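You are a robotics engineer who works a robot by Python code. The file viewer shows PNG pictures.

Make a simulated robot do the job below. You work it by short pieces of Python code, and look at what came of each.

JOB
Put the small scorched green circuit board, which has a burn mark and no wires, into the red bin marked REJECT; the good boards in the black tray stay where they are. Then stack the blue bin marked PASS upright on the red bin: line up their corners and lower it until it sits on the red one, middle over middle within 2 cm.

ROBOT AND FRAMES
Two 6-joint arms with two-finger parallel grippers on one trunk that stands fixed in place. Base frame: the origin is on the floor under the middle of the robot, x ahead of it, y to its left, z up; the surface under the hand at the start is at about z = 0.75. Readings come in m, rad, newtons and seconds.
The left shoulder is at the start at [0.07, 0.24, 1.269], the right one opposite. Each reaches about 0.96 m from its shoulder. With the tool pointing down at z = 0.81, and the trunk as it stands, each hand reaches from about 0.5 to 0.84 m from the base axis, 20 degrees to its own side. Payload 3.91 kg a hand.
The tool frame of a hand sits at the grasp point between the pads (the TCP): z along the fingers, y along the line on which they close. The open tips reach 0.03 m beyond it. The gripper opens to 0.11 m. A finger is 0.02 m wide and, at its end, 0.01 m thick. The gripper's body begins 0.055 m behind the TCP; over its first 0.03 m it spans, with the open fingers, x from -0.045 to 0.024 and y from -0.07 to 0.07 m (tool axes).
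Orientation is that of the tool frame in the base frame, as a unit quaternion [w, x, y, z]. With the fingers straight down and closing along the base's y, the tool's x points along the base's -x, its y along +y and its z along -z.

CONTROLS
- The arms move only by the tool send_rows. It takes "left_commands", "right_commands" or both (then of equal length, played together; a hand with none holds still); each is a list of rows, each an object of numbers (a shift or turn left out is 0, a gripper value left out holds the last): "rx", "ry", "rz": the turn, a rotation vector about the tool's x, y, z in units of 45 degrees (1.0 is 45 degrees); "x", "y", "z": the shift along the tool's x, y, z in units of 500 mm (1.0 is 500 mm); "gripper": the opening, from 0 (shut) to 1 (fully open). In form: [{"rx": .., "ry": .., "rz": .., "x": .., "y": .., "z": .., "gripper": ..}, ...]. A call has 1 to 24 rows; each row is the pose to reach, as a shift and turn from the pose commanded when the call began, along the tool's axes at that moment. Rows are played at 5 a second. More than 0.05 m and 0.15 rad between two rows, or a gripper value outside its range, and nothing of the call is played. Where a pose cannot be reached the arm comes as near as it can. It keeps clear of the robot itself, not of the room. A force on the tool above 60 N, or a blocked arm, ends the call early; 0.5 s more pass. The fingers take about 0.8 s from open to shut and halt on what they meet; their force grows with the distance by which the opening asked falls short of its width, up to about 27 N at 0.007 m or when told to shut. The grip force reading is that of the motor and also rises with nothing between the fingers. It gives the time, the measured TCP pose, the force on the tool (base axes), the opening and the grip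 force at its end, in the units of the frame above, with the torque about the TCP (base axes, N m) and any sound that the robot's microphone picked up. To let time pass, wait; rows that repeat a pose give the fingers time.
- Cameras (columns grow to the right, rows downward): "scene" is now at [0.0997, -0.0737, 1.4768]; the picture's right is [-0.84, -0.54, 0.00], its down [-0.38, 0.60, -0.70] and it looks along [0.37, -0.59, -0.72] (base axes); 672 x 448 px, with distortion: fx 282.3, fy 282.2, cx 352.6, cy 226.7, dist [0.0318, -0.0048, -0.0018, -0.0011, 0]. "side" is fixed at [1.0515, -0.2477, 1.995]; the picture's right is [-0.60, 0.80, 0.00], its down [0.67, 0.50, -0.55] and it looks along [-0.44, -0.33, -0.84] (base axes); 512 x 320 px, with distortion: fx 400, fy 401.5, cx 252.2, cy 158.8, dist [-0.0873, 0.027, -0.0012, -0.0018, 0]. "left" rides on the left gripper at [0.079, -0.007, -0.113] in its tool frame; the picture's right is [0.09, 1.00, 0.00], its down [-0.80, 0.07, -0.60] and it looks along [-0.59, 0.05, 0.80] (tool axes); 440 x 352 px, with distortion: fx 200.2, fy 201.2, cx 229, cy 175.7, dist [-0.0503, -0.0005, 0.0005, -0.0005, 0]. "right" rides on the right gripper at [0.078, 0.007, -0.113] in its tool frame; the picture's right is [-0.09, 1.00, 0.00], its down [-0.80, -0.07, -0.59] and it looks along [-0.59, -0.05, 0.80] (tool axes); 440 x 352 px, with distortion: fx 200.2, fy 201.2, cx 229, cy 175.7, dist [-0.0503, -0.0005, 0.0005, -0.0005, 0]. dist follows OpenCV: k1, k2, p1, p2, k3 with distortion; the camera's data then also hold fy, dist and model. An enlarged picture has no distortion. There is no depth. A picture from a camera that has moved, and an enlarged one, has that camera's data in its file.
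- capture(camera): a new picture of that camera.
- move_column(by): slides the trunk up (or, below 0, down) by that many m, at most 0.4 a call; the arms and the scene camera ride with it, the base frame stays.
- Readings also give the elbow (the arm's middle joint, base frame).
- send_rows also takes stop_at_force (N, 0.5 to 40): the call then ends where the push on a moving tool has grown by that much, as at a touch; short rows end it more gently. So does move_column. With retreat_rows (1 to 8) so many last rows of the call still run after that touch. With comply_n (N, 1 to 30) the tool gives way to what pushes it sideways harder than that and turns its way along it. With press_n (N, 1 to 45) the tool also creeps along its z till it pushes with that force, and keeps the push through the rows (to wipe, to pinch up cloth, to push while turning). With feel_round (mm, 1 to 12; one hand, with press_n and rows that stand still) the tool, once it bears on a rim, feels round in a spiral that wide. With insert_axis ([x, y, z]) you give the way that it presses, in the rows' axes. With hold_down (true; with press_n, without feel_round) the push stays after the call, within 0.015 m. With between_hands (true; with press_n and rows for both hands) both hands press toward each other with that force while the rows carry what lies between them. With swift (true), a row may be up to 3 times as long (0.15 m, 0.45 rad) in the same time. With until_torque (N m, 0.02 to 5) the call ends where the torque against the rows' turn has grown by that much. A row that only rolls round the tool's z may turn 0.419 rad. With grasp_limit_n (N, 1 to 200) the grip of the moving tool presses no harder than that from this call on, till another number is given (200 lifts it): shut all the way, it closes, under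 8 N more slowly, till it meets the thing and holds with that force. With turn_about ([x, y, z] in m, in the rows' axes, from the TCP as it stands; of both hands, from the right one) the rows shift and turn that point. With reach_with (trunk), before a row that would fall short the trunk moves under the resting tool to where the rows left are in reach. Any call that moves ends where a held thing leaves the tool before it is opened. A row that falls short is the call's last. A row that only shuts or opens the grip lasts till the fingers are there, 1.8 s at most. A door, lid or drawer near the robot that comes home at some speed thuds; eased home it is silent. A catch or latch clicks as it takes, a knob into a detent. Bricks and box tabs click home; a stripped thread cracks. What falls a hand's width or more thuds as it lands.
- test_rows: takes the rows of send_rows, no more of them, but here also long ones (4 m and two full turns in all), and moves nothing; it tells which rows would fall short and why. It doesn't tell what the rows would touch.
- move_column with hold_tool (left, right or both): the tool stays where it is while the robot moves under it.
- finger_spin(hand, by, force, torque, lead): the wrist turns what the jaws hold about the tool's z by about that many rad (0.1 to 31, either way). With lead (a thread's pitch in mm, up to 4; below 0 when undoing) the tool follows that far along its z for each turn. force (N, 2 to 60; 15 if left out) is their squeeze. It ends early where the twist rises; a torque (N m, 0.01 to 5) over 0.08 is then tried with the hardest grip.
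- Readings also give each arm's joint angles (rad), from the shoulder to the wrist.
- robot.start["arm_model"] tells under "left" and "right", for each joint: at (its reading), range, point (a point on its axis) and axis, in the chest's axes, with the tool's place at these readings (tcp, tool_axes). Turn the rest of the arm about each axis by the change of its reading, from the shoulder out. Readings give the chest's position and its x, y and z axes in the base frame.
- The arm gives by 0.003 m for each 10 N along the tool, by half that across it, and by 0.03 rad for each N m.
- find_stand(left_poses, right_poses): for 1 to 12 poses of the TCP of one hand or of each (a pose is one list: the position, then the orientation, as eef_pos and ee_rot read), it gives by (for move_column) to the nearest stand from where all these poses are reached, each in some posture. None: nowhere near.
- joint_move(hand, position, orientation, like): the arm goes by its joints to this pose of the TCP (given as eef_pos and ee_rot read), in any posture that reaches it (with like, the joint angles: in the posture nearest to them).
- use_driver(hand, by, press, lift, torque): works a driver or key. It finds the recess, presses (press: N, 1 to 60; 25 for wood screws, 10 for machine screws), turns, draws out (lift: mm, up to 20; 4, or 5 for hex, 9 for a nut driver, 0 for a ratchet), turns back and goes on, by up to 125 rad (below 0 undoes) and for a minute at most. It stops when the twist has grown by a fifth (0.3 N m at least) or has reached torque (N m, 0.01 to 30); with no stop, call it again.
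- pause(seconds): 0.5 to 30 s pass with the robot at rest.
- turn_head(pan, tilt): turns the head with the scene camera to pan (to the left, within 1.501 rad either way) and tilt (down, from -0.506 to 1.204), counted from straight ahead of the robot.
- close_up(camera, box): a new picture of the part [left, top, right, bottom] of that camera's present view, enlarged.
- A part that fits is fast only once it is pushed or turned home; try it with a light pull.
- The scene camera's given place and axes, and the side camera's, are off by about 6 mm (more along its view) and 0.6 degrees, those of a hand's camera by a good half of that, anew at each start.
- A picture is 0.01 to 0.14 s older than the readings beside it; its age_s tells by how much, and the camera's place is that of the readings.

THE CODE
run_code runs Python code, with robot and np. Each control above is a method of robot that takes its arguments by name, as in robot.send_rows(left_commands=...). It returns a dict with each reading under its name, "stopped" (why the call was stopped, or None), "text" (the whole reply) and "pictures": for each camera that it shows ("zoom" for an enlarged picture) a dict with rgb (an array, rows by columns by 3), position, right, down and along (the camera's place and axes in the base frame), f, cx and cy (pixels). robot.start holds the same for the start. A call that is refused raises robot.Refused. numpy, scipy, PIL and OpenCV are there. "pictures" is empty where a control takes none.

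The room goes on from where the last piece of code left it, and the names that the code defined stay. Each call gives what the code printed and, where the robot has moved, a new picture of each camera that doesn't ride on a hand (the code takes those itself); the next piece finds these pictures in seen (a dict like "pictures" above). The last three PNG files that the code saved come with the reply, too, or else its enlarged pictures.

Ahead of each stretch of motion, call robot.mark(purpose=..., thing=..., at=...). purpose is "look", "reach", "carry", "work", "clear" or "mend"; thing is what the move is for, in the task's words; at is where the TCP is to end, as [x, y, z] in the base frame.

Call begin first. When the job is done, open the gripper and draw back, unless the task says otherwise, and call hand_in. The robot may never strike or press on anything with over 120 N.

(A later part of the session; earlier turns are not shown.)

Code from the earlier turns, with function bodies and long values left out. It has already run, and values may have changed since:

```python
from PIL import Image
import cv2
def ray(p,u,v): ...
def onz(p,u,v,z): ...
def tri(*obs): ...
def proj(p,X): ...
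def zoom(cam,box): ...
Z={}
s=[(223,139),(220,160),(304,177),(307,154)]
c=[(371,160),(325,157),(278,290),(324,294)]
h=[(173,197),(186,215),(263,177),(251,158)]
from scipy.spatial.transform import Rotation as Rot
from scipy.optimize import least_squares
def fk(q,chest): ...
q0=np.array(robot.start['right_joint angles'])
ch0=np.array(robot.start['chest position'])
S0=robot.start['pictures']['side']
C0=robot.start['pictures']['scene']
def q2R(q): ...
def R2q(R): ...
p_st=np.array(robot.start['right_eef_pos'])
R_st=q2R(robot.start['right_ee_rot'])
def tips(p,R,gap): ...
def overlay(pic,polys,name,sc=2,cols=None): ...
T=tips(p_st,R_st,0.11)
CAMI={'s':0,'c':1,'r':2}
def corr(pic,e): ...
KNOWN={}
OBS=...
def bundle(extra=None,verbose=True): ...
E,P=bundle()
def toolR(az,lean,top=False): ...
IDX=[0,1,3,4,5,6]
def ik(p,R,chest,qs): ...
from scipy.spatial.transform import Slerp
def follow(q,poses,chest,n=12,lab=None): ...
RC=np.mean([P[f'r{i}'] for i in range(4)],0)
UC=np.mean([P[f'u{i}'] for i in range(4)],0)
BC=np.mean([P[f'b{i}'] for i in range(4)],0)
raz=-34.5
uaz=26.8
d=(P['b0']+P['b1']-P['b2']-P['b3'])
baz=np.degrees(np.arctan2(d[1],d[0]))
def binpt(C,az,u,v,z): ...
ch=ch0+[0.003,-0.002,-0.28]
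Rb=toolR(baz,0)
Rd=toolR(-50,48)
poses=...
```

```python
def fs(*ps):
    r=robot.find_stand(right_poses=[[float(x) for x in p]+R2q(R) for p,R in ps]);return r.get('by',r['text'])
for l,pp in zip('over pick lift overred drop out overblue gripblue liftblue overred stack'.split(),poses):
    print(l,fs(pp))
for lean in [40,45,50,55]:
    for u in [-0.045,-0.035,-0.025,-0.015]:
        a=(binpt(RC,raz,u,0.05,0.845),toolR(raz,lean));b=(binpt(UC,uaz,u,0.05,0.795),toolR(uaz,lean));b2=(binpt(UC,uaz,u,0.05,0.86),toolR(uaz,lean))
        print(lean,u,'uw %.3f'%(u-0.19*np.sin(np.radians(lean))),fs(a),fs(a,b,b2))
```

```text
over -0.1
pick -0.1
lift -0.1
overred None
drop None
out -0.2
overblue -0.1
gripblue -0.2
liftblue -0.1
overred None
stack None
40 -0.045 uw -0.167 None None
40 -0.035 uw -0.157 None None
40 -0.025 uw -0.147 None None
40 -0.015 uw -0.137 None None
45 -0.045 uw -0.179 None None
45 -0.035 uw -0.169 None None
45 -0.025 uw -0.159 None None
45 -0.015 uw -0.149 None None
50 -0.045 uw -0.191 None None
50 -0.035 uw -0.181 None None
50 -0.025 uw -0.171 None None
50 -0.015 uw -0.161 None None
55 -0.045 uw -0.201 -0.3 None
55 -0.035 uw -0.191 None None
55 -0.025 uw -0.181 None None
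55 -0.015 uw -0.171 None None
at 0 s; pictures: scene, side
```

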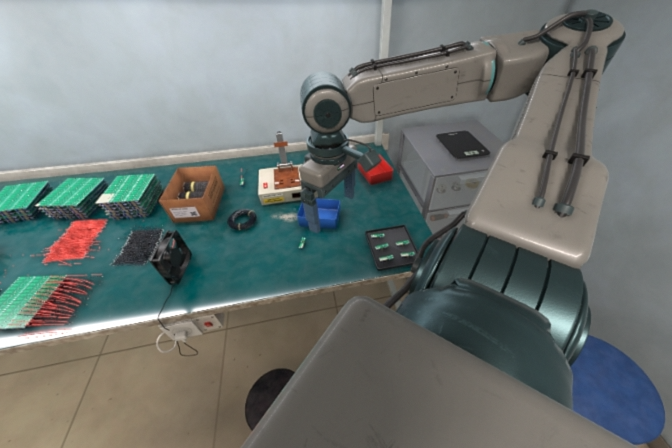

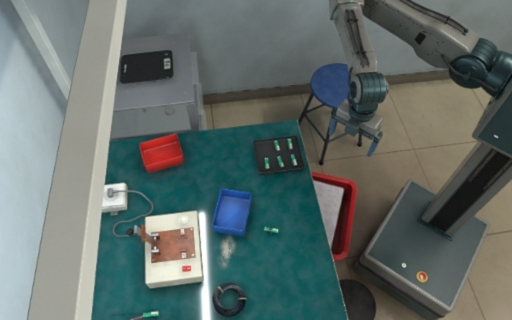

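```python
CMD={'p':p_st.copy(),'R':R_st.copy()}
def mkrow(p,R,g=None):
    t=CMD['R'].T@(np.array(p)-CMD['p'])/0.5;rv=Rot.from_matrix(CMD['R'].T@R).as_rotvec()/(np.pi/4)
    d=dict(x=float(t[0]),y=float(t[1]),z=float(t[2]),rx=float(rv[0]),ry=float(rv[1]),rz=float(rv[2]))
    if g is not None:d['gripper']=float(g)
    return d
def test(ps,dz=0):
    return robot.test_rows(right_commands=[mkrow(np.array(a[0])+[0,0,dz],a[1]) for a in ps])['text']
print(test(poses,0.28))
for lean,u in [(40,-0.025),(40,-0.035),(45,-0.035),(50,-0.035),(50,-0.045)]:
    a=(binpt(RC,raz,u,0.05,0.845),toolR(raz,lean))
    w=a[0]-0.19*a[1][:,2]-np.array([0.0725,-0.2416,0.989])
    print(lean,u,np.linalg.norm(w),test([poses[0],a],0.28))
```

```text
right hand would fall short: row 5, 7, 8, 9, 10 (row 5: joint 1 at its end (1 is at the shoulder); short by 0.03 m and 0.0 rad; another posture of the arm reaches the last pose; with reach_with the robot looks for a place from which the rows are in reach)
40 -0.025 0.7711445081894306 right hand would fall short: row 2 (row 2: joint 4 at its end (1 is at the shoulder); short by 0.038 m and 0.07 rad; another posture of the arm reaches the last pose; with reach_with the robot looks for a place from which the rows are in reach)
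40 -0.035 0.7618842124613018 right hand would fall short: row 2 (row 2: joint 4 at its end (1 is at the shoulder); short by 0.026 m and 0.052 rad; another posture of the arm reaches the last pose; with reach_with the robot looks for a place from which the rows are in reach)
45 -0.035 0.7506537370782602 right hand would fall short: row 2 (row 2: joint 4 at its end (1 is at the shoulder); short by 0.018 m and 0.035 rad; another posture of the arm reaches the last pose; with reach_with the robot looks for a place from which the rows are in reach)
50 -0.035 0.7405944024319484 right hand would fall short: row 2 (row 2: joint 4 at its end (1 is at the shoulder); short by 0.014 m and 0.035 rad; another posture of the arm reaches the last pose; with reach_with the robot looks for a place from which the rows are in reach)
50 -0.045 0.7314042285683323 right hand would fall short: row 2 (row 2: joint 4 at its end (1 is at the shoulder); short by 0.004 m and 0.0 rad; another posture of the arm reaches the last pose; with reach_with the robot looks for a place from which the rows are in reach)
at 0 s; pictures: scene, side
```

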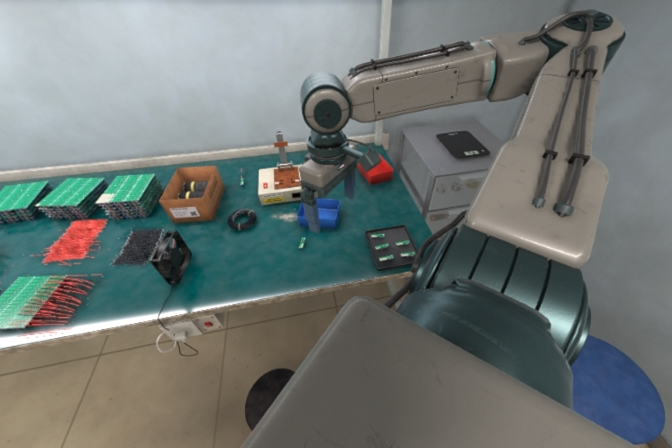

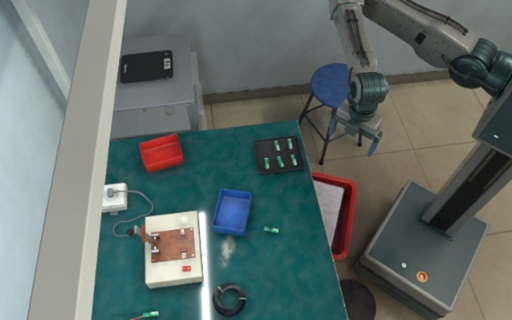

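```python
qd=np.array([0.6,0.7,0,1.4,0.6,-1.6,-0.8])
e0=np.array([0.1435,-0.6981]);ed=np.array([0.5397,0.5332]);ed/=np.linalg.norm(ed);en=np.array([ed[1],-ed[0]]) # into table
for dz in [0,-0.1,-0.18]:
    ch=ch0+[0.003,-0.002,dz]
    for az,lean in [(baz,0),(baz,20),(baz,35),(baz,45),(baz+90,45)]:
        R=toolR(az,lean);q,e=ik(np.array([BC[0],BC[1],0.757])-0.03*R[:,2],R,ch,qd);Pn=fk(q,ch)[2]
        print(dz,round(az),lean,np.round(q[IDX],2),'%.4f'%e,'elbow',np.round(Pn[3],2),'in %.2f'%((Pn[3,:2]-e0)@en),'wrist',np.round(Pn[5],2),'in %.2f'%((Pn[5,:2]-e0)@en))
for dz in [-0.18,-0.22]:
    ch=ch0+[0.003,-0.002,dz];print(dz)
    Rd=toolR(-48,48)
    ps=[(binpt(RC,raz,-0.018,0.01,0.85)-0.024*Rd[:,2],Rd),(binpt(RC,raz,-0.018,0.01,0.772)-0.024*Rd[:,2],Rd),
(binpt(RC,raz,-0.06,0.02,0.87),Rd),(binpt(UC,uaz,-0.035,0.05,0.85),toolR(uaz,43)),(binpt(UC,uaz,-0.035,0.05,0.795),toolR(uaz,43)),(binpt(UC,uaz,-0.035,0.05,0.86),toolR(uaz,43)),(binpt(RC,raz,-0.035,0.05,0.87),toolR(raz,43)),(binpt(RC,raz,-0.035,0.05,0.845),toolR(raz,43))]
    q,_=ik(*ps[0],ch,[1,1,0,0.6,0.6,-1,-0.3])
    q=follow(q,ps,ch,lab='overred drop out overblue gripblue liftblue overred stack'.split())
```

```text
0 -65 0 [ 0.42  0.52  1.22  0.47 -1.69  0.97] 0.0000 elbow [ 0.24 -0.45  0.95] in -0.11 wrist [ 0.59 -0.52  0.98] in 0.18
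0 -65 20 [ 0.3   0.44  1.43  0.12 -1.57  1.05] 0.0000 elbow [ 0.2  -0.42  0.92] in -0.16 wrist [ 0.56 -0.45  0.96] in 0.11
0 -65 35 [ 0.23  0.35  1.5  -0.19 -1.45  1.1 ] 0.0000 elbow [ 0.18 -0.38  0.9 ] in -0.20 wrist [ 0.54 -0.4   0.94] in 0.07
0 -65 45 [ 0.19  0.3   1.5  -0.42 -1.35  1.16] 0.0000 elbow [ 0.17 -0.36  0.89] in -0.22 wrist [ 0.52 -0.37  0.91] in 0.04
0 25 45 [ 0.02  0.75  1.38  1.3  -0.83 -0.8 ] 0.0000 elbow [ 0.1  -0.52  0.97] in -0.16 wrist [ 0.45 -0.58  0.91] in 0.13
-0.1 -65 0 [ 0.48  0.59  1.4   0.55 -1.9   1.04] 0.0000 elbow [ 0.25 -0.47  0.88] in -0.09 wrist [ 0.59 -0.52  0.98] in 0.18
-0.1 -65 20 [ 0.36  0.51  1.6   0.19 -1.8   1.05] 0.0000 elbow [ 0.22 -0.44  0.84] in -0.13 wrist [ 0.56 -0.45  0.96] in 0.11
-0.1 -65 35 [ 0.28  0.42  1.69 -0.13 -1.69  1.04] 0.0000 elbow [ 0.2  -0.41  0.82] in -0.17 wrist [ 0.54 -0.4   0.94] in 0.07
-0.1 -65 45 [ 0.23  0.36  1.71 -0.34 -1.58  1.05] 0.0000 elbow [ 0.18 -0.38  0.8 ] in -0.20 wrist [ 0.52 -0.37  0.91] in 0.04
-0.1 25 45 [-0.02  0.93  1.59  1.32 -0.87 -0.56] 0.0000 elbow [ 0.09 -0.57  0.93] in -0.13 wrist [ 0.45 -0.58  0.91] in 0.13
-0.18 -65 0 [ 0.56  0.63  1.48  0.61 -2.06  1.08] 0.0000 elbow [ 0.27 -0.48  0.82] in -0.07 wrist [ 0.59 -0.52  0.98] in 0.18
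-0.18 -65 20 [ 0.46  0.56  1.69  0.24 -1.98  1.05] 0.0000 elbow [ 0.24 -0.46  0.79] in -0.10 wrist [ 0.56 -0.45  0.96] in 0.11
-0.18 -65 35 [ 0.38  0.47  1.79 -0.08 -1.87  0.99] 0.0000 elbow [ 0.23 -0.43  0.76] in -0.13 wrist [ 0.54 -0.4   0.94] in 0.07
-0.18 -65 45 [ 0.32  0.4   1.83 -0.3  -1.76  0.97] 0.0000 elbow [ 0.21 -0.4   0.74] in -0.16 wrist [ 0.52 -0.37  0.91] in 0.04
-0.18 25 45 [-0.02  1.1   1.71  1.39 -0.88 -0.4 ] 0.0000 elbow [ 0.09 -0.61  0.9 ] in -0.10 wrist [ 0.45 -0.58  0.91] in 0.13
-0.18
overred q [ 0.88  1.04  0.52  0.6  -0.84 -0.02] err 0.0000 elbow [ 0.25 -0.59  0.97] wrist [ 0.48 -0.87  0.99] maxstep 0.00
drop q [ 0.94  0.97  0.26  0.63 -0.63 -0.16] err 0.0000 elbow [ 0.27 -0.58  0.97] wrist [ 0.48 -0.87  0.92] maxstep 0.04
out q [ 0.63  1.11  0.77  0.7  -0.9   0.16] err 0.0000 elbow [ 0.2  -0.61  0.95] wrist [ 0.46 -0.85  1.  ] maxstep 0.06
overblue q [-0.53  1.8   1.5   2.63 -0.52 -1.14] err 0.0002 elbow [ 0.14 -0.64  1.16] wrist [ 0.45 -0.68  0.99] maxstep 0.22
gripblue q [-0.81  1.93  1.46  3.24 -0.44 -1.65] err 0.0000 elbow [ 0.19 -0.63  1.17] wrist [ 0.45 -0.68  0.93] maxstep 0.05
liftblue q [-0.48  1.78  1.51  2.54 -0.55 -1.06] err 0.0000 elbow [ 0.13 -0.64  1.16] wrist [ 0.45 -0.68  1.  ] maxstep 0.06
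overred q [-1.37  2.12  0.46  3.42 -0.55 -0.66] err 0.0000 elbow [ 0.29 -0.59  1.11] wrist [ 0.48 -0.88  1.01] maxstep 0.21
stack q [-1.48  2.13  0.41  3.55 -0.56 -0.71] err 0.0000 elbow [ 0.29 -0.59  1.09] wrist [ 0.48 -0.88  0.98] maxstep 0.01
-0.22
overred q [ 0.93  1.06  0.57  0.57 -0.92 -0.01] err 0.0000 elbow [ 0.25 -0.6   0.94] wrist [ 0.48 -0.87  0.99] maxstep 0.00
drop q [ 0.87  1.01  0.44  0.61 -0.75 -0.06] err 0.0000 elbow [ 0.25 -0.59  0.93] wrist [ 0.48 -0.87  0.92] maxstep 0.02
out q [ 0.69  1.13  0.8   0.68 -0.97  0.15] err 0.0000 elbow [ 0.2  -0.61  0.93] wrist [ 0.46 -0.85  1.  ] maxstep 0.04
overblue q [-0.33  1.71  1.53  2.31 -0.66 -0.87] err 0.0079 elbow [ 0.11 -0.65  1.1 ] wrist [ 0.45 -0.68  0.99] maxstep 0.29
gripblue q [-0.61  1.84  1.49  2.78 -0.48 -1.26] err 0.0000 elbow [ 0.15 -0.64  1.13] wrist [ 0.45 -0.68  0.93] maxstep 0.05
liftblue q [-0.27  1.69  1.53  2.25 -0.7  -0.82] err 0.0000 elbow [ 0.1  -0.65  1.09] wrist [ 0.45 -0.68  1.  ] maxstep 0.05
overred q [-1.24  2.1   0.5   3.24 -0.57 -0.57] err 0.0000 elbow [ 0.28 -0.59  1.1 ] wrist [ 0.48 -0.88  1.01] maxstep 0.20
stack q [-1.32  2.11  0.48  3.35 -0.56 -0.63] err 0.0000 elbow [ 0.28 -0.59  1.08] wrist [ 0.48 -0.88  0.98] maxstep 0.01
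at 0 s; pictures: none, as the robot has not moved
```

```python
Rb=toolR(baz,45);rb=np.array([np.cos(np.radians(baz)),np.sin(np.radians(baz)),0])
pg=np.array([BC[0],BC[1],0.7805])-0.0141*rb
ppre=pg-0.05*rb+[0,0,0.07]
qpre,e=ik(ppre,Rb,ch0+[0.003,-0.002,-0.003],qd);print(ppre,qpre,e)
for t in np.linspace(0,1,11):
    p,R,Pn=fk(q0+(qpre-q0)*t,ch0);print(np.round(p,3),np.round(R[:,2],2),np.round(Pn[3],2),np.round(Pn[5],2))
print('fan',onz(C0,170,280,0.75),onz(C0,170,232,0.88))
```

```text
[ 0.5633 -0.4573  0.8505] [ 0.1749  0.2581  0.      1.7493 -0.4428 -1.5645  1.0572] 2.2052579516787335e-16
[ 0.365 -0.414  1.12 ] [ 0.01 -0.   -1.  ] [ 0.09 -0.64  1.35] [ 0.36 -0.41  1.31]
[ 0.408 -0.438  1.102] [ 0.16 -0.02 -0.99] [ 0.09 -0.65  1.29] [ 0.38 -0.43  1.29]
[ 0.447 -0.461  1.083] [ 0.29 -0.06 -0.95] [ 0.09 -0.65  1.23] [ 0.39 -0.45  1.26]
[ 0.48  -0.483  1.061] [ 0.4  -0.12 -0.91] [ 0.1  -0.64  1.17] [ 0.4  -0.46  1.23]
[ 0.507 -0.501  1.036] [ 0.47 -0.19 -0.86] [ 0.1  -0.62  1.11] [ 0.42 -0.47  1.2 ]
[ 0.528 -0.515  1.008] [ 0.5  -0.27 -0.82] [ 0.11 -0.59  1.06] [ 0.43 -0.46  1.16]
[ 0.543 -0.523  0.976] [ 0.5  -0.35 -0.79] [ 0.12 -0.55  1.01] [ 0.45 -0.46  1.13]
[ 0.552 -0.521  0.943] [ 0.48 -0.43 -0.76] [ 0.13 -0.51  0.96] [ 0.46 -0.44  1.09]
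[ 0.558 -0.51   0.91 ] [ 0.43 -0.51 -0.74] [ 0.14 -0.46  0.93] [ 0.48 -0.41  1.05]
[ 0.56  -0.488  0.879] [ 0.37 -0.58 -0.73] [ 0.15 -0.4   0.9 ] [ 0.49 -0.38  1.02]
[ 0.56  -0.455  0.853] [ 0.3  -0.64 -0.71] [ 0.16 -0.34  0.88] [ 0.5  -0.33  0.99]
fan [ 0.8199 -0.19    0.75  ] [ 0.839  -0.2672  0.88  ]
at 0 s; pictures: none, as the robot has not moved
```

```python
L=lambda a:[float(x) for x in a]
robot.mark(purpose='reach',thing='scorched green circuit board',at=L(pg))
r=robot.joint_move(hand='right',position=L(ppre),orientation=R2q(Rb),like=L(qpre))
print(r['text'])
CMD={'p':ppre.copy(),'R':Rb.copy()}
Z['r1']=robot.capture(camera='right')['pictures']['right']
def zoom_at(cam,pic,X,w):
    u,v=proj(corr(pic,E[{'side':0,'scene':1,'right':2}[cam]]),X)[0];H,W=pic['rgb'].shape[:2];hh=w*H/W
    l=int(np.clip(u-w/2,0,W-w));t=int(np.clip(v-hh/2,0,H-hh))
    return zoom(cam,[l,t,int(l+w),int(t+hh)])
Z['r_board1']=zoom_at('right',Z['r1'],BC,74)
BP=np.array([P[f'b{i}'] for i in range(4)])
Image.fromarray(Z['r1']['rgb']).resize((880,704)).save('a.png')
overlay(corr(Z['r_board1'],E[2]),[BP],'b.png')
```

```text
t: 4.6
left_eef_pos: [0.7243, 0.2392, 0.9524]
left_ee_rot: [-0.001, 0.0, 1.0, 0.001]
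left_force: [-0.2, -0.5, -0.4]
left_moment: [-0.03, 0.0, 0.0]
left_finger_gap: 0.1099
left_gripper_force: 0.1
left_joint angles: [0.836, 0.0, 0.0, 1.178, -0.002, -2.012, 0.0]
left_elbow: [0.3858, 0.2383, 1.0081]
right_eef_pos: [0.5627, -0.4559, 0.8518]
right_ee_rot: [0.323, 0.497, 0.779, -0.206]
right_force: [0.1, 0.8, -0.4]
right_moment: [-0.02, -0.04, -0.02]
right_finger_gap: 0.1099
right_gripper_force: 0.0
right_joint angles: [0.175, 0.264, 0.0, 1.751, -0.438, -1.56, 1.059]
right_elbow: [0.1582, -0.3461, 0.8801]
trunk travel left (down, up): [-0.764, 0.176]
chest position: [0.005, -0.0004, 1.2691]
chest axes: [[1.0, 0.0, -0.0032], [0.0, 1.0, 0.0005], [0.0032, -0.0005, 1.0]]
head pan, tilt: [-1.005, 0.794]
at 5 s; pictures: scene, side, a.png, b.png
```

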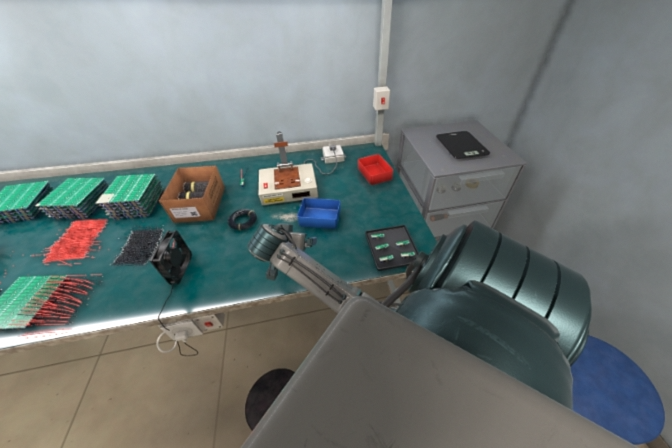

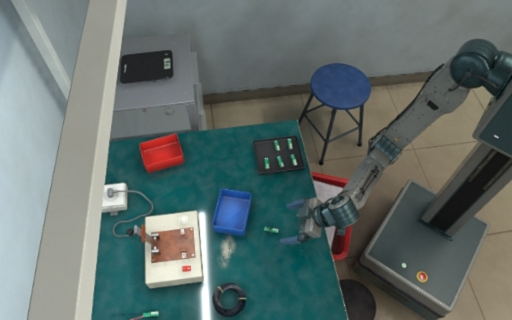

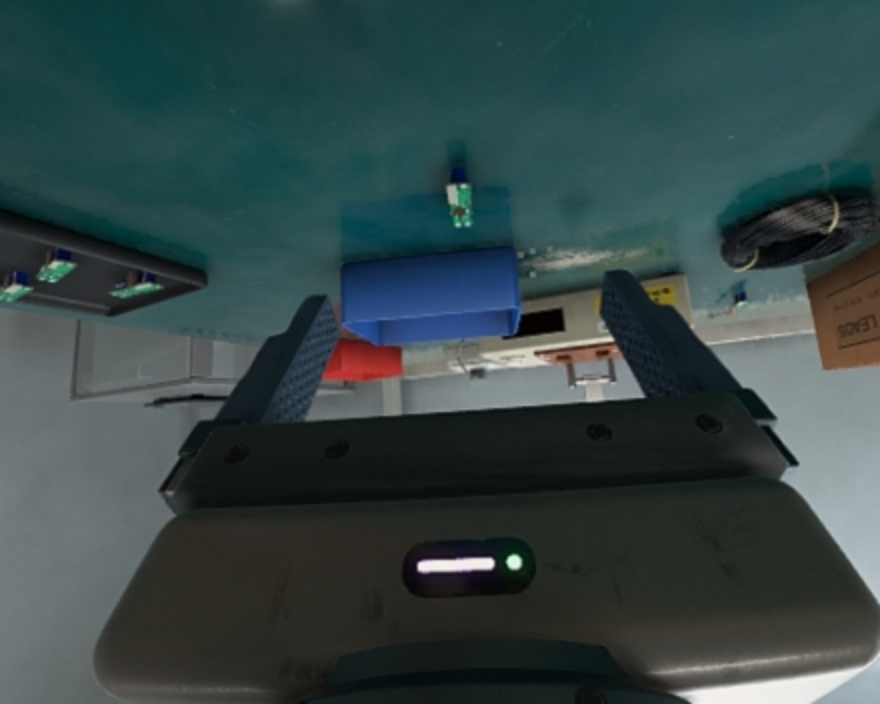

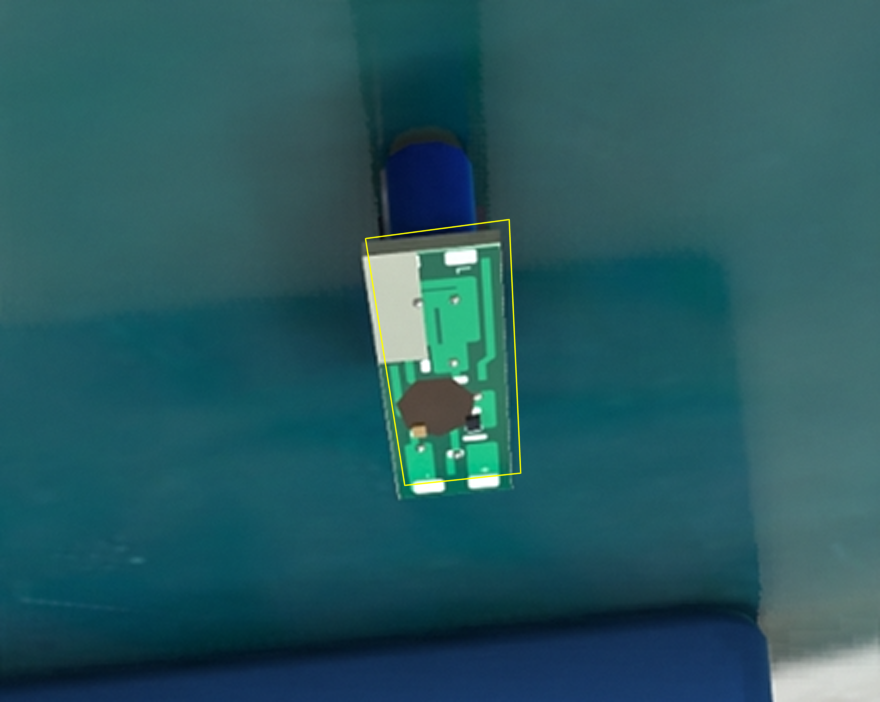

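```python
for n,(u,v) in zip(['b0','b1','b2','b3'],[(398,500),(513,489),(501,243),(362,256)]):
    OBS.append((n,'r_board1',(u+.5)/2-.5,(v+.5)/2-.5,2.0))
E,P=bundle()
p1=np.array(r['right_eef_pos']);R1=q2R(r['right_ee_rot'])
Z['s_hand1']=zoom_at('side',S0,p1,86)
Z['c_red1']=zoom_at('scene',seen['scene'],RC-[0,0,.02],72)
Z['c_blue1']=zoom_at('scene',seen['scene'],UC-[0,0,.02],72)
Z['r_blue1']=zoom_at('right',Z['r1'],UC-[0,0,.03],110)
Image.fromarray(Z['c_red1']['rgb']).resize((1344,896),Image.BICUBIC).save('a.png')
Image.fromarray(Z['c_blue1']['rgb']).resize((1344,896),Image.BICUBIC).save('b.png')
Image.fromarray(Z['r_blue1']['rgb']).resize((1320,1056),Image.BICUBIC).save('c.png')
```

```text
cost 9.999380078617843 116
[[ 0.0016  0.0005  0.006   0.0014  0.0001  0.0025]
 [ 0.0021 -0.0035  0.0037  0.0072 -0.0109  0.0021]
 [-0.0025 -0.001  -0.0005  0.004  -0.001   0.0046]]
b0 [ 0.5933 -0.5381  0.7647] [0.0006 0.0014 0.0009]
b1 [ 0.604  -0.5331  0.7647] [0.0007 0.0014 0.0009]
b2 [ 0.5854 -0.4927  0.7646] [0.0007 0.0013 0.001 ]
b3 [ 0.5746 -0.4973  0.7649] [0.0006 0.0013 0.001 ]
r0 [ 0.5034 -1.0108  0.8017] [0.0014 0.0033 0.0014]
r1 [ 0.561  -0.9257  0.8014] [0.0013 0.0029 0.0013]
r2 [ 0.6752 -1.004   0.8014] [0.0016 0.0034 0.0014]
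r3 [ 0.618  -1.0896  0.8016] [0.0017 0.0039 0.0014]
u0 [ 0.582  -0.7295  0.8014] [0.001  0.0021 0.0013]
u1 [ 0.5345 -0.6389  0.8012] [0.001  0.0018 0.0013]
u2 [ 0.658  -0.5755  0.8015] [0.0011 0.0017 0.0012]
u3 [ 0.7056 -0.6684  0.8015] [0.0013 0.0021 0.0013]
at 5 s; pictures: a.png, b.png, c.png
```

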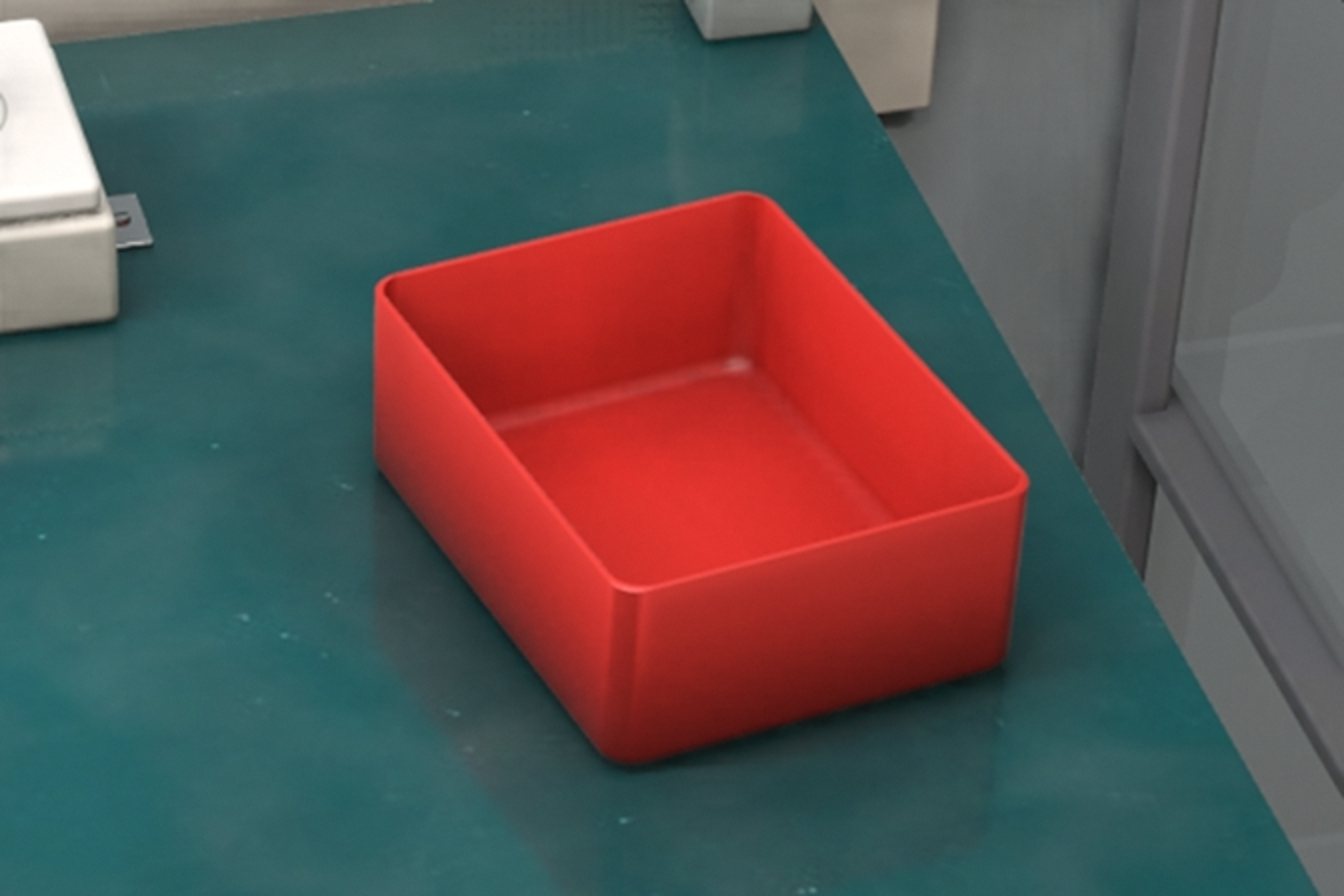

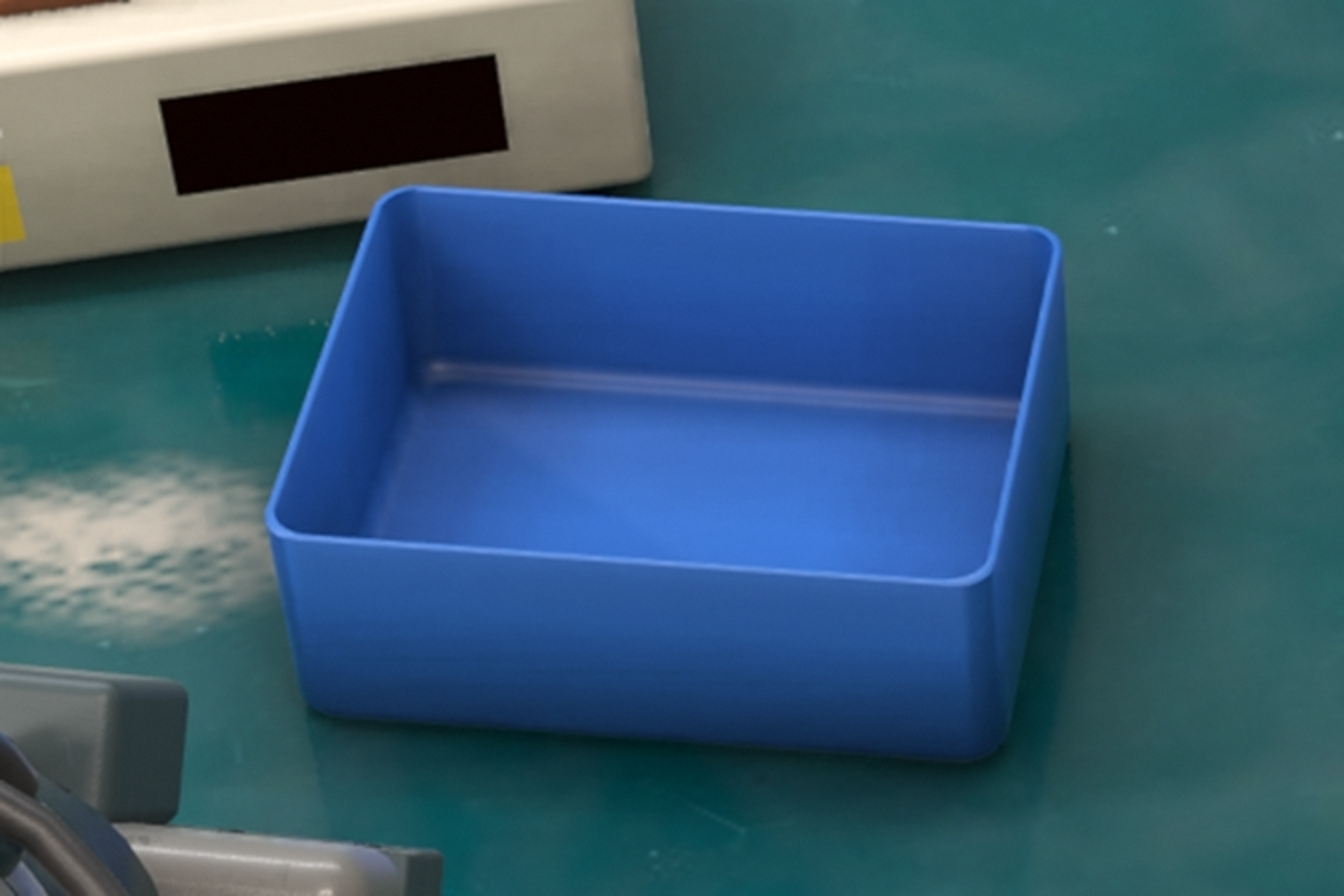

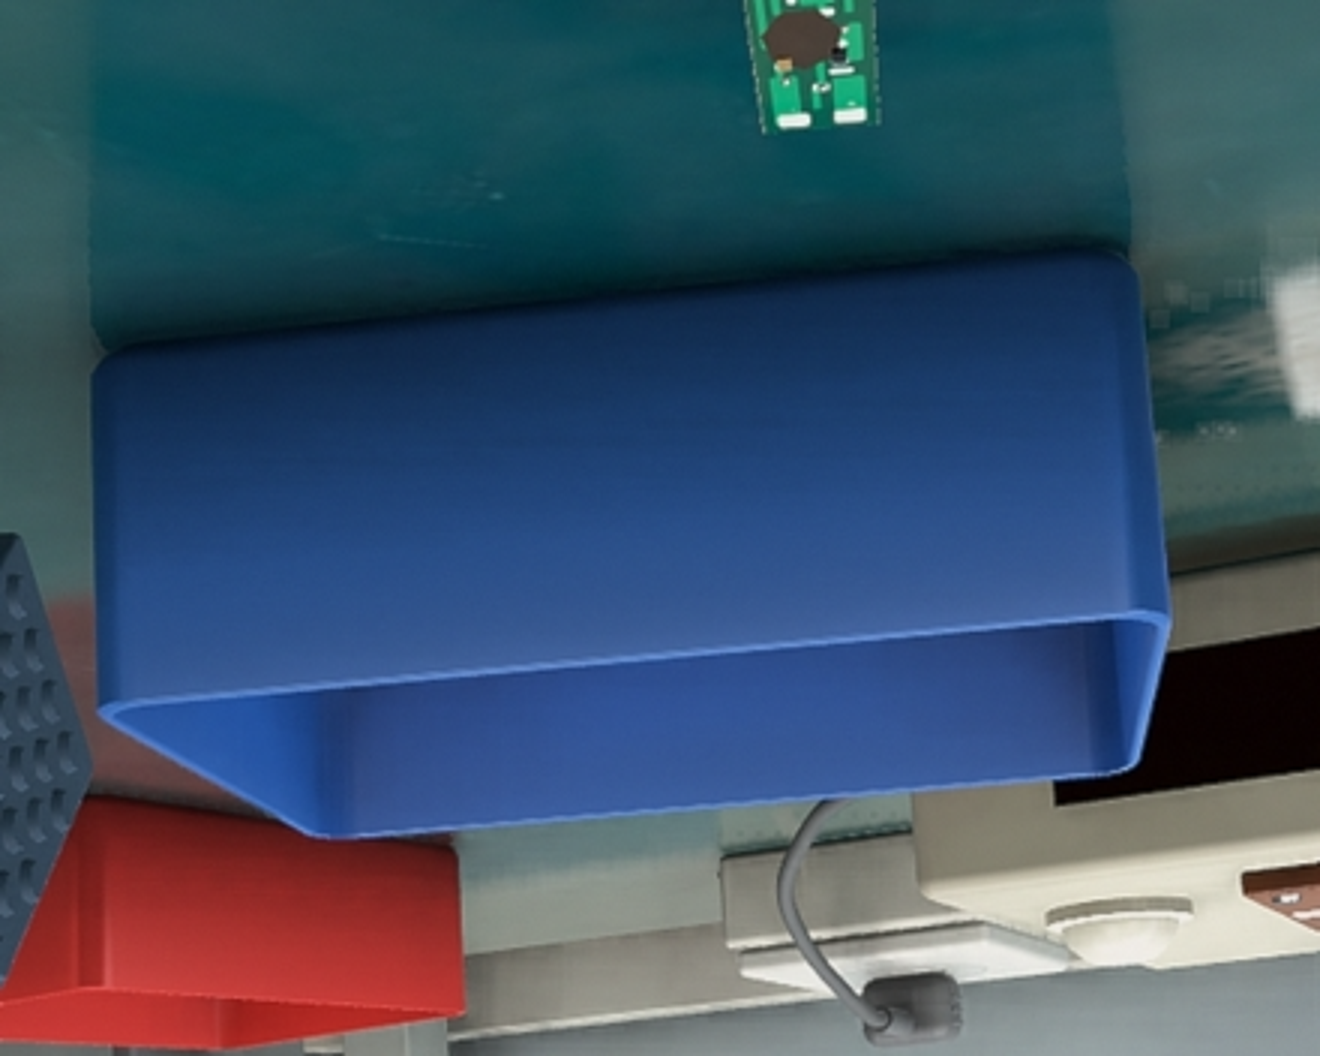

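```python
from scipy.interpolate import CubicSpline
LAST={}
def send(path,**kw):
    rows=[mkrow(*a) for a in path]
    r=robot.send_rows(right_commands=rows,**kw)
    pm=np.array(r['right_eef_pos']);Rm=q2R(r['right_ee_rot'])
    if r['stopped'] is None: CMD['p']=np.array(path[-1][0],float);CMD['R']=path[-1][1].copy()
    else: CMD['p']=pm.copy();CMD['R']=Rm.copy()
    LAST.update(r=r,p=pm,R=Rm)
    print('\n'.join(l for l in r['text'].split('\n') if not l.startswith(('left','head','chest axes'))))
    print('err',pm-np.array(path[-1][0]),np.degrees(Rot.from_matrix(Rm@path[-1][1].T).as_rotvec()))
    return r
def ease(n):
    t=np.arange(1,n+1)/n;return t*t*(3-2*t)
def bez(ctrl,t):
    c=np.array(ctrl,float)
    while len(c)>1:c=c[:-1]*(1-t)+c[1:]*t
    return c[0]
BP=np.array([P[f'b{i}'] for i in range(4)]);BC=BP.mean(0)
RC=np.mean([P[f'r{i}'] for i in range(4)],0);UC=np.mean([P[f'u{i}'] for i in range(4)],0)
pg=np.array([BC[0],BC[1],0.7815])-0.0141*rb
path=[(bez([ppre,pg+[0,0,0.025],pg],t),Rb,max(0.3,1-1.4*t)) for t in ease(8)]
robot.mark(purpose='reach',thing='scorched green circuit board',at=L(pg))
r=send(path)
Z['r2']=robot.capture(camera='right')['pictures']['right']
Z['r_board2']=zoom_at('right',Z['r2'],BC,110)
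Z['s_board2']=zoom_at('side',S0,BC,86)
T2=tips(LAST['p'],LAST['R'],r['right_finger_gap'])
overlay(corr(Z['r_board2'],E[2]),[BP]+T2,'a.png');overlay(corr(Z['s_board2'],E[0]),[BP]+T2,'b.png')
```

```text
t: 6.5
right_eef_pos: [0.584, -0.5041, 0.7821]
right_ee_rot: [0.32, 0.497, 0.78, -0.206]
right_force: [-0.2, 0.4, -0.1]
right_moment: [-0.01, 0.02, 0.02]
right_finger_gap: 0.0329
right_gripper_force: 0.0
right_joint angles: [0.195, 0.316, 0.0, 1.504, -0.396, -1.354, 1.148]
right_elbow: [0.1638, -0.3663, 0.8887]
right joints allow a turn about the tool's z of: [1.745, -4.014]
trunk travel left (down, up): [-0.764, 0.176]
chest position: [0.0051, -0.0006, 1.2691]
err [ 0.0006 -0.0016  0.0006] [0.1639 0.283  0.1205]
at 7 s; pictures: scene, side, a.png, b.png
```

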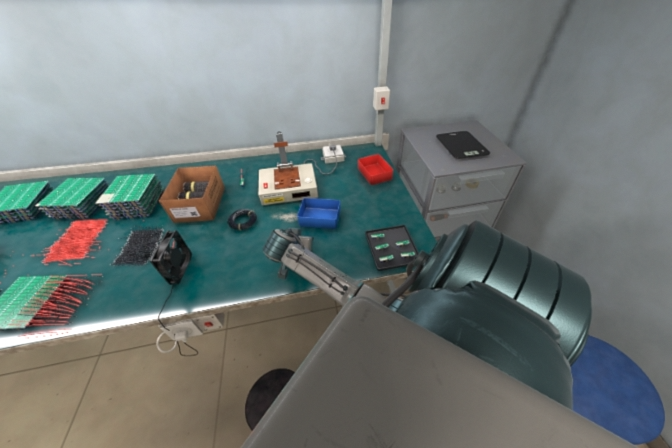

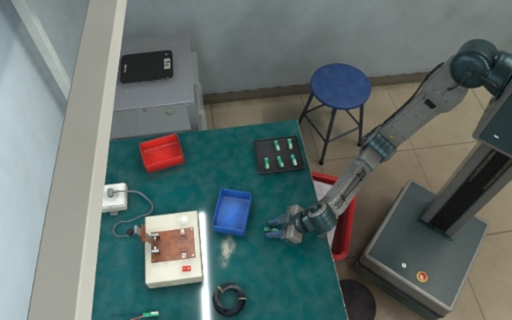

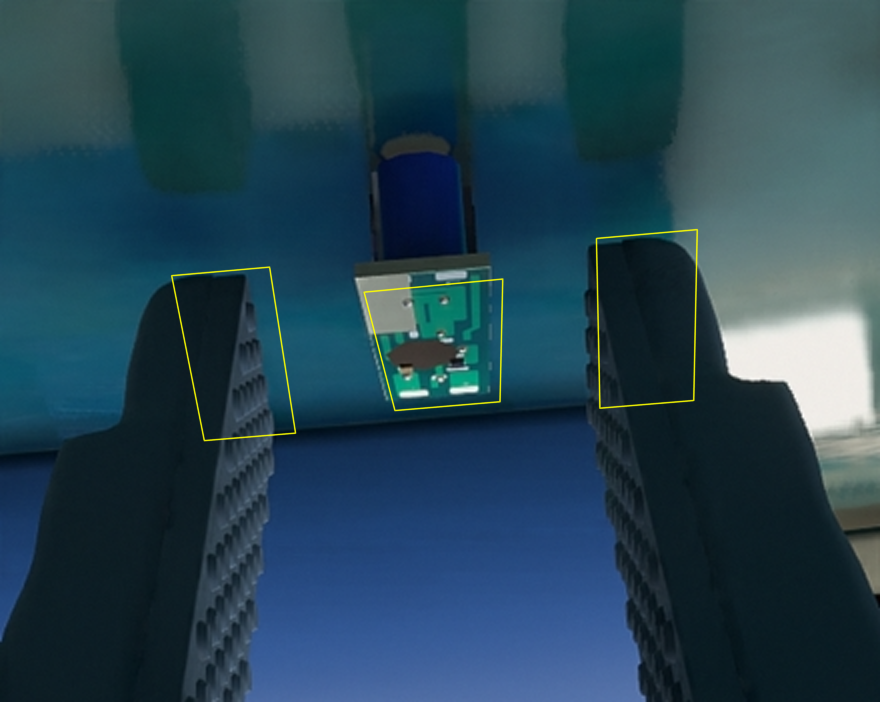

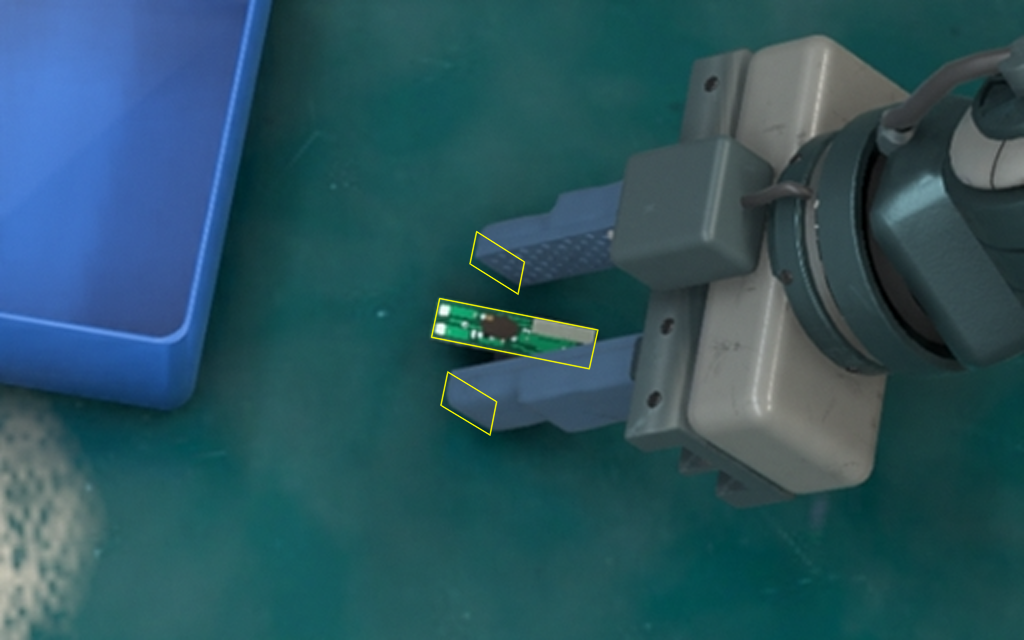

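```python
r=send([(pg,Rb,0.0)],grasp_limit_n=15)
Z['r_board3']=zoom_at('right',Z['r2'],BC,110)
qn=np.array(r['right_joint angles']);chn=np.array(r['chest position'])
# board in tool frame
bt=LAST['R'].T@(BC-LAST['p']);print('board in tool',bt)
def tobin(C,az,X):
    a=np.radians(az);d=np.atleast_2d(X)-[C[0],C[1],0]
    return np.stack([d[:,0]*np.cos(a)+d[:,1]*np.sin(a),-d[:,0]*np.sin(a)+d[:,1]*np.cos(a),d[:,2]],1)
def boxpts(x,y,z,n=9):
    g=np.array(np.meshgrid(np.linspace(*x,n),np.linspace(*y,n*2),np.linspace(*z,n*2))).reshape(3,-1).T;return g
def handpts(gap):
    D={}
    for sg,n in((1,'f+'),(-1,'f-')):
        D[n]=np.vstack([boxpts((-.01,.01),(sg*gap/2,sg*(gap/2+.01)),(0,.03)),boxpts((-.011,.011),(sg*gap/2,sg*(gap/2+.016)),(-.055,0.012))])
    D['body']=boxpts((-.024,.024),(-.07,.07),(-.10,-.055),15)
    D['motor']=boxpts((-.045,-.02),(-.02,.02),(-.10,-.055))
    D['cam']=boxpts((.06,.105),(-.015,.03),(-.15,-.10))
    return D
def walldist(Q,top=0.8014,bot=0.751,a=0.0715,b=0.053):
    du=np.abs(Q[:,0])-a+0.001;dv=np.abs(Q[:,1])-b+0.001
    dh=np.where((du<0)&(dv<0),-np.maximum(du,dv),np.hypot(np.maximum(du,0),np.maximum(dv,0)))
    dh=np.maximum(dh-0.001,0)
    return np.hypot(dh,np.maximum(np.maximum(Q[:,2]-top,bot-Q[:,2]),0)).min()
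def clear(p,R,gap,C,az,extra={},**kw):
    D=handpts(gap);D.update(extra)
    return {k:(round(float(walldist(tobin(C,az,p+V@R.T),**kw)),4),round(float((p+V@R.T)[:,2].min()),3)) for k,V in D.items()}
bw=boxpts((-.0225,.0225),(-.006,.006),(-.014,0))@Rot.from_euler('z',baz,degrees=True).as_matrix().T+BC
BT=(bw-LAST['p'])@LAST['R']
for az,lean,u,v,z in [(-48,48,-0.018,0.01,0.774),(-45,50,-0.012,0.012,0.774),(-42,50,-0.01,0.016,0.774),(-42,48,-0.012,0.018,0.774),(-42,52,-0.008,0.016,0.776),(-40,50,-0.012,0.018,0.776)]:
    Rd=toolR(az,lean);pd=binpt(RC,raz,u,v,z)-Rd@bt
    print(az,lean,u,v,pd,clear(pd,Rd,0.024,RC,raz,{'board':BT}))
    for dz in(-0.18,-0.21):
        q,e=ik(pd,Rd,chn+[0,0,dz],[1,1,0,0.6,0.6,-1,-0.3]);print('   ',dz,np.round(q[IDX],2),'%.4f'%e)
```

```text
t: 8.5
right_eef_pos: [0.5845, -0.5037, 0.782]
right_ee_rot: [0.322, 0.497, 0.778, -0.209]
right_force: [0.6, 0.4, 2.0]
right_mean force: [-0.29, -0.14, 0.62]
right_moment: [-0.05, -0.07, 0.01]
right_finger_gap: 0.0108
right_gripper_force: 13.2
right_joint angles: [0.195, 0.312, 0.0, 1.501, -0.405, -1.353, 1.148]
right_elbow: [0.1665, -0.3674, 0.8911]
right joints allow a turn about the tool's z of: [1.745, -4.014]
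trunk travel left (down, up): [-0.764, 0.176]
chest position: [0.0049, -0.0005, 1.2691]
err [ 0.0011 -0.0012  0.0005] [-0.265   0.2019 -0.0572]
board in tool [ 0.0034 -0.0004  0.0211]
-48 48 -0.018 0.01 [ 0.5716 -0.9789  0.7906] {'f+': (0.0037, 0.763), 'f-': (0.003, 0.763), 'body': (0.0119, 0.81), 'motor': (0.0415, 0.842), 'cam': (0.067, 0.78), 'board': (0.0283, 0.759)}
    -0.18 [ 1.08  0.96  0.1   0.6  -0.57 -0.26] 0.0020
    -0.21 [ 0.97  0.99  0.31  0.59 -0.69 -0.13] 0.0000
-45 50 -0.012 0.012 [ 0.5767 -0.9807  0.7902] {'f+': (0.0029, 0.763), 'f-': (0.006, 0.763), 'body': (0.0082, 0.807), 'motor': (0.041, 0.841), 'cam': (0.0637, 0.774), 'board': (0.029, 0.758)}
    -0.18 [ 1.06  0.97  0.1   0.71 -0.54 -0.38] 0.0046
    -0.21 [ 1.02  0.99  0.23  0.67 -0.63 -0.29] 0.0000
-42 50 -0.01 0.016 [ 0.5801 -0.9791  0.7902] {'f+': (0.0011, 0.763), 'f-': (0.0076, 0.763), 'body': (0.0082, 0.807), 'motor': (0.0405, 0.841), 'cam': (0.0639, 0.774), 'board': (0.0261, 0.758)}
    -0.18 [ 1.06  0.97  0.1   0.79 -0.56 -0.48] 0.0067
    -0.21 [ 1.12  0.99  0.1   0.72 -0.6  -0.47] 0.0007
-42 48 -0.012 0.018 [ 0.58   -0.9767  0.7906] {'f+': (0.0, 0.763), 'f-': (0.0085, 0.763), 'body': (0.0107, 0.81), 'motor': (0.0416, 0.842), 'cam': (0.0655, 0.78), 'board': (0.0241, 0.759)}
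    -0.18 [ 1.07  0.97  0.1   0.74 -0.59 -0.45] 0.0075
    -0.21 [ 1.14  0.98  0.1   0.68 -0.64 -0.44] 0.0017
-42 52 -0.008 0.016 [ 0.5813 -0.9798  0.7917] {'f+': (0.0012, 0.765), 'f-': (0.0084, 0.765), 'body': (0.0072, 0.807), 'motor': (0.0409, 0.841), 'cam': (0.0628, 0.77), 'board': (0.0262, 0.759)}
    -0.18 [ 1.05  0.97  0.1   0.84 -0.52 -0.52] 0.0050
    -0.21 [ 1.02  0.99  0.22  0.77 -0.61 -0.41] 0.0000
-40 50 -0.012 0.018 [ 0.5793 -0.9766  0.7922] {'f+': (0.0007, 0.765), 'f-': (0.0085, 0.765), 'body': (0.012, 0.809), 'motor': (0.0423, 0.843), 'cam': (0.0673, 0.776), 'board': (0.0249, 0.76)}
    -0.18 [ 1.06  0.98  0.1   0.84 -0.58 -0.55] 0.0054
    -0.21 [ 1.06  1.    0.18  0.78 -0.65 -0.47] 0.0000
at 8 s; pictures: scene, side, 084_zoom.png
```

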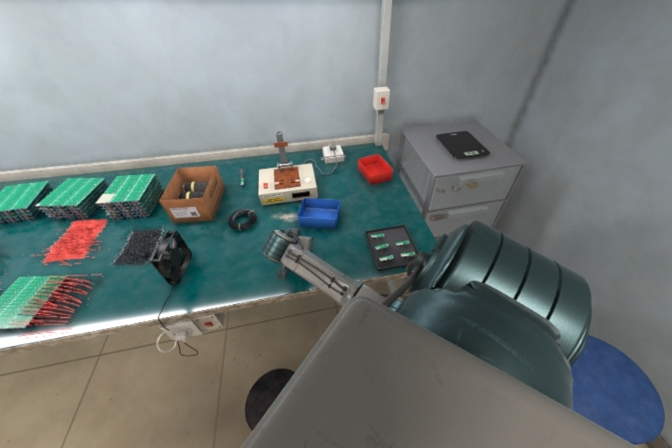

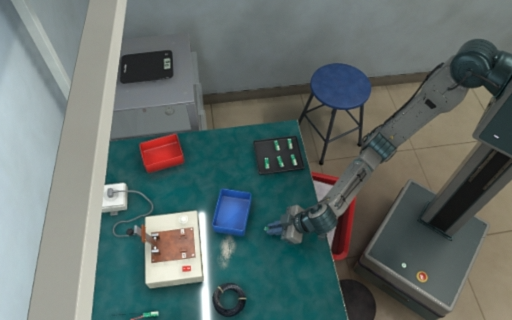

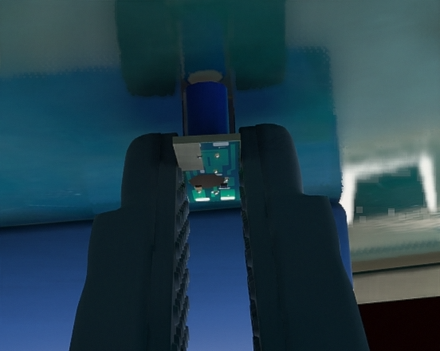

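```python
best=[]
for az in(-48,-52,-56):
  for lean in(45,47,49,51):
    for u in(-0.022,-0.017,-0.012):
      for v in(0.002,0.006,0.01):
        Rd=toolR(az,lean);pd=binpt(RC,raz,u,v,0.777)-Rd@bt
        w=np.linalg.norm(pd-0.19*Rd[:,2]-(chn+[0.0664+0.002,-0.2383-0.001,-0.25]))
        if w>0.761: continue
        cl=clear(pd,Rd,0.022,RC,raz);best.append((min(x[0] for x in cl.values()),az,lean,u,v,round(w,4)))
best.sort(reverse=True);print(best[:10])
_,az,lean,u,v,_=best[0]
Rd=toolR(az,lean);pd=binpt(RC,raz,u,v,0.777)-Rd@bt;print(pd,clear(pd,Rd,0.022,RC,raz,{'board':BT}))
pm_=np.array([0.555,-0.895,0.872]);Rm_=toolR(az-2,lean)
def carry_path(ctrl,Ra,Rz,n,g=None,r0=0.0,r1=1.0):
    ts=np.linspace(0,1,400);pts=np.array([bez(ctrl,t) for t in ts]);sL=np.r_[0,np.cumsum(np.linalg.norm(np.diff(pts,axis=0),axis=1))];sL/=sL[-1]
    sl=Slerp([0,1],Rot.from_matrix([Ra,Rz]));out=[]
    for e_ in ease(n):
        t=np.interp(e_,sL,ts);out.append((bez(ctrl,t),sl(np.clip((e_-r0)/(r1-r0),0,1)).as_matrix(),g(e_) if callable(g) else g))
    return out
path1=carry_path([pg,pg+[0,0,0.10],pg+[0,-0.03,0.10],pm_+[0,0.15,0],pm_],Rb,Rm_,16,r0=0.1)
for a in path1:print(a[0],min(x[0] for x in clear(a[0],a[1],0.012,UC,uaz,{'board':BT}).values()))
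print(test(path1))
for dz in(0,-0.12,-0.25):
    q,e=ik(pm_,Rm_,chn+[0,0,dz],[1,1,0,0.6,0.6,-1,-0.3]);print(np.round(q[IDX],2),e,fk(q,chn+[0,0,dz])[2][3])
print(robot.test_rows(right_commands=[mkrow(*a) for a in path1]+[mkrow(pm_+[0,0,.25],Rm_),mkrow(pd+[0,0,.31],Rd),mkrow(pd+[0,0,.25],Rd)])['text'])
```

```text
[(0.0066, -48, 51, -0.012, 0.006, np.float64(0.7592)), (0.0066, -48, 51, -0.012, 0.002, np.float64(0.7608)), (0.0061, -52, 51, -0.012, 0.002, np.float64(0.7593)), (0.0059, -52, 51, -0.012, 0.006, np.float64(0.7578)), (0.0058, -56, 51, -0.012, 0.002, np.float64(0.7588)), (0.0052, -48, 49, -0.017, 0.006, np.float64(0.7586)), (0.0052, -48, 49, -0.017, 0.002, np.float64(0.7602)), (0.005, -48, 49, -0.017, 0.01, np.float64(0.757)), (0.0047, -52, 49, -0.017, 0.006, np.float64(0.7572)), (0.0047, -52, 49, -0.017, 0.002, np.float64(0.7588))]
[ 0.5737 -0.985   0.7929] {'f+': (0.0082, 0.766), 'f-': (0.0066, 0.766), 'body': (0.0083, 0.809), 'motor': (0.0428, 0.843), 'cam': (0.0616, 0.774), 'board': (0.034, 0.761)}
[ 0.5834 -0.5025  0.7866] 0.0627
[ 0.5834 -0.5031  0.8009] 0.0622
[ 0.5832 -0.5064  0.8229] 0.0594
[ 0.5821 -0.5202  0.8479] 0.0499
[ 0.5793 -0.5498  0.8641] 0.0388
[ 0.5757 -0.587   0.8712] 0.039
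[ 0.5718 -0.6276  0.8739] 0.0409
[ 0.5679 -0.6695  0.8746] 0.0424
[ 0.5643 -0.7115  0.8744] 0.0413
[ 0.5612 -0.7522  0.8738] 0.0458
[ 0.5587 -0.7903  0.8732] 0.0663
[ 0.5568 -0.8244  0.8726] 0.0808
[ 0.5557 -0.8533  0.8722] 0.0929
[ 0.5552 -0.8756  0.8721] 0.1028
[ 0.555  -0.8899  0.872 ] 0.1096
[ 0.555 -0.895  0.872] 0.112
every row is in reach
[ 0.35  0.94  0.81  0.49 -0.61  0.5 ] 4.792208998388777e-16 [ 0.1745 -0.5699  1.0507]
[ 0.3   1.11  1.05  0.59 -0.83  0.57] 5.037958471544588e-16 [ 0.1452 -0.6064  0.9831]
[ 0.43  1.23  1.15  0.68 -1.04  0.52] 4.2101453974636227e-16 [ 0.1464 -0.6259  0.9063]
every row is in reach
at 8 s; pictures: scene, side
```

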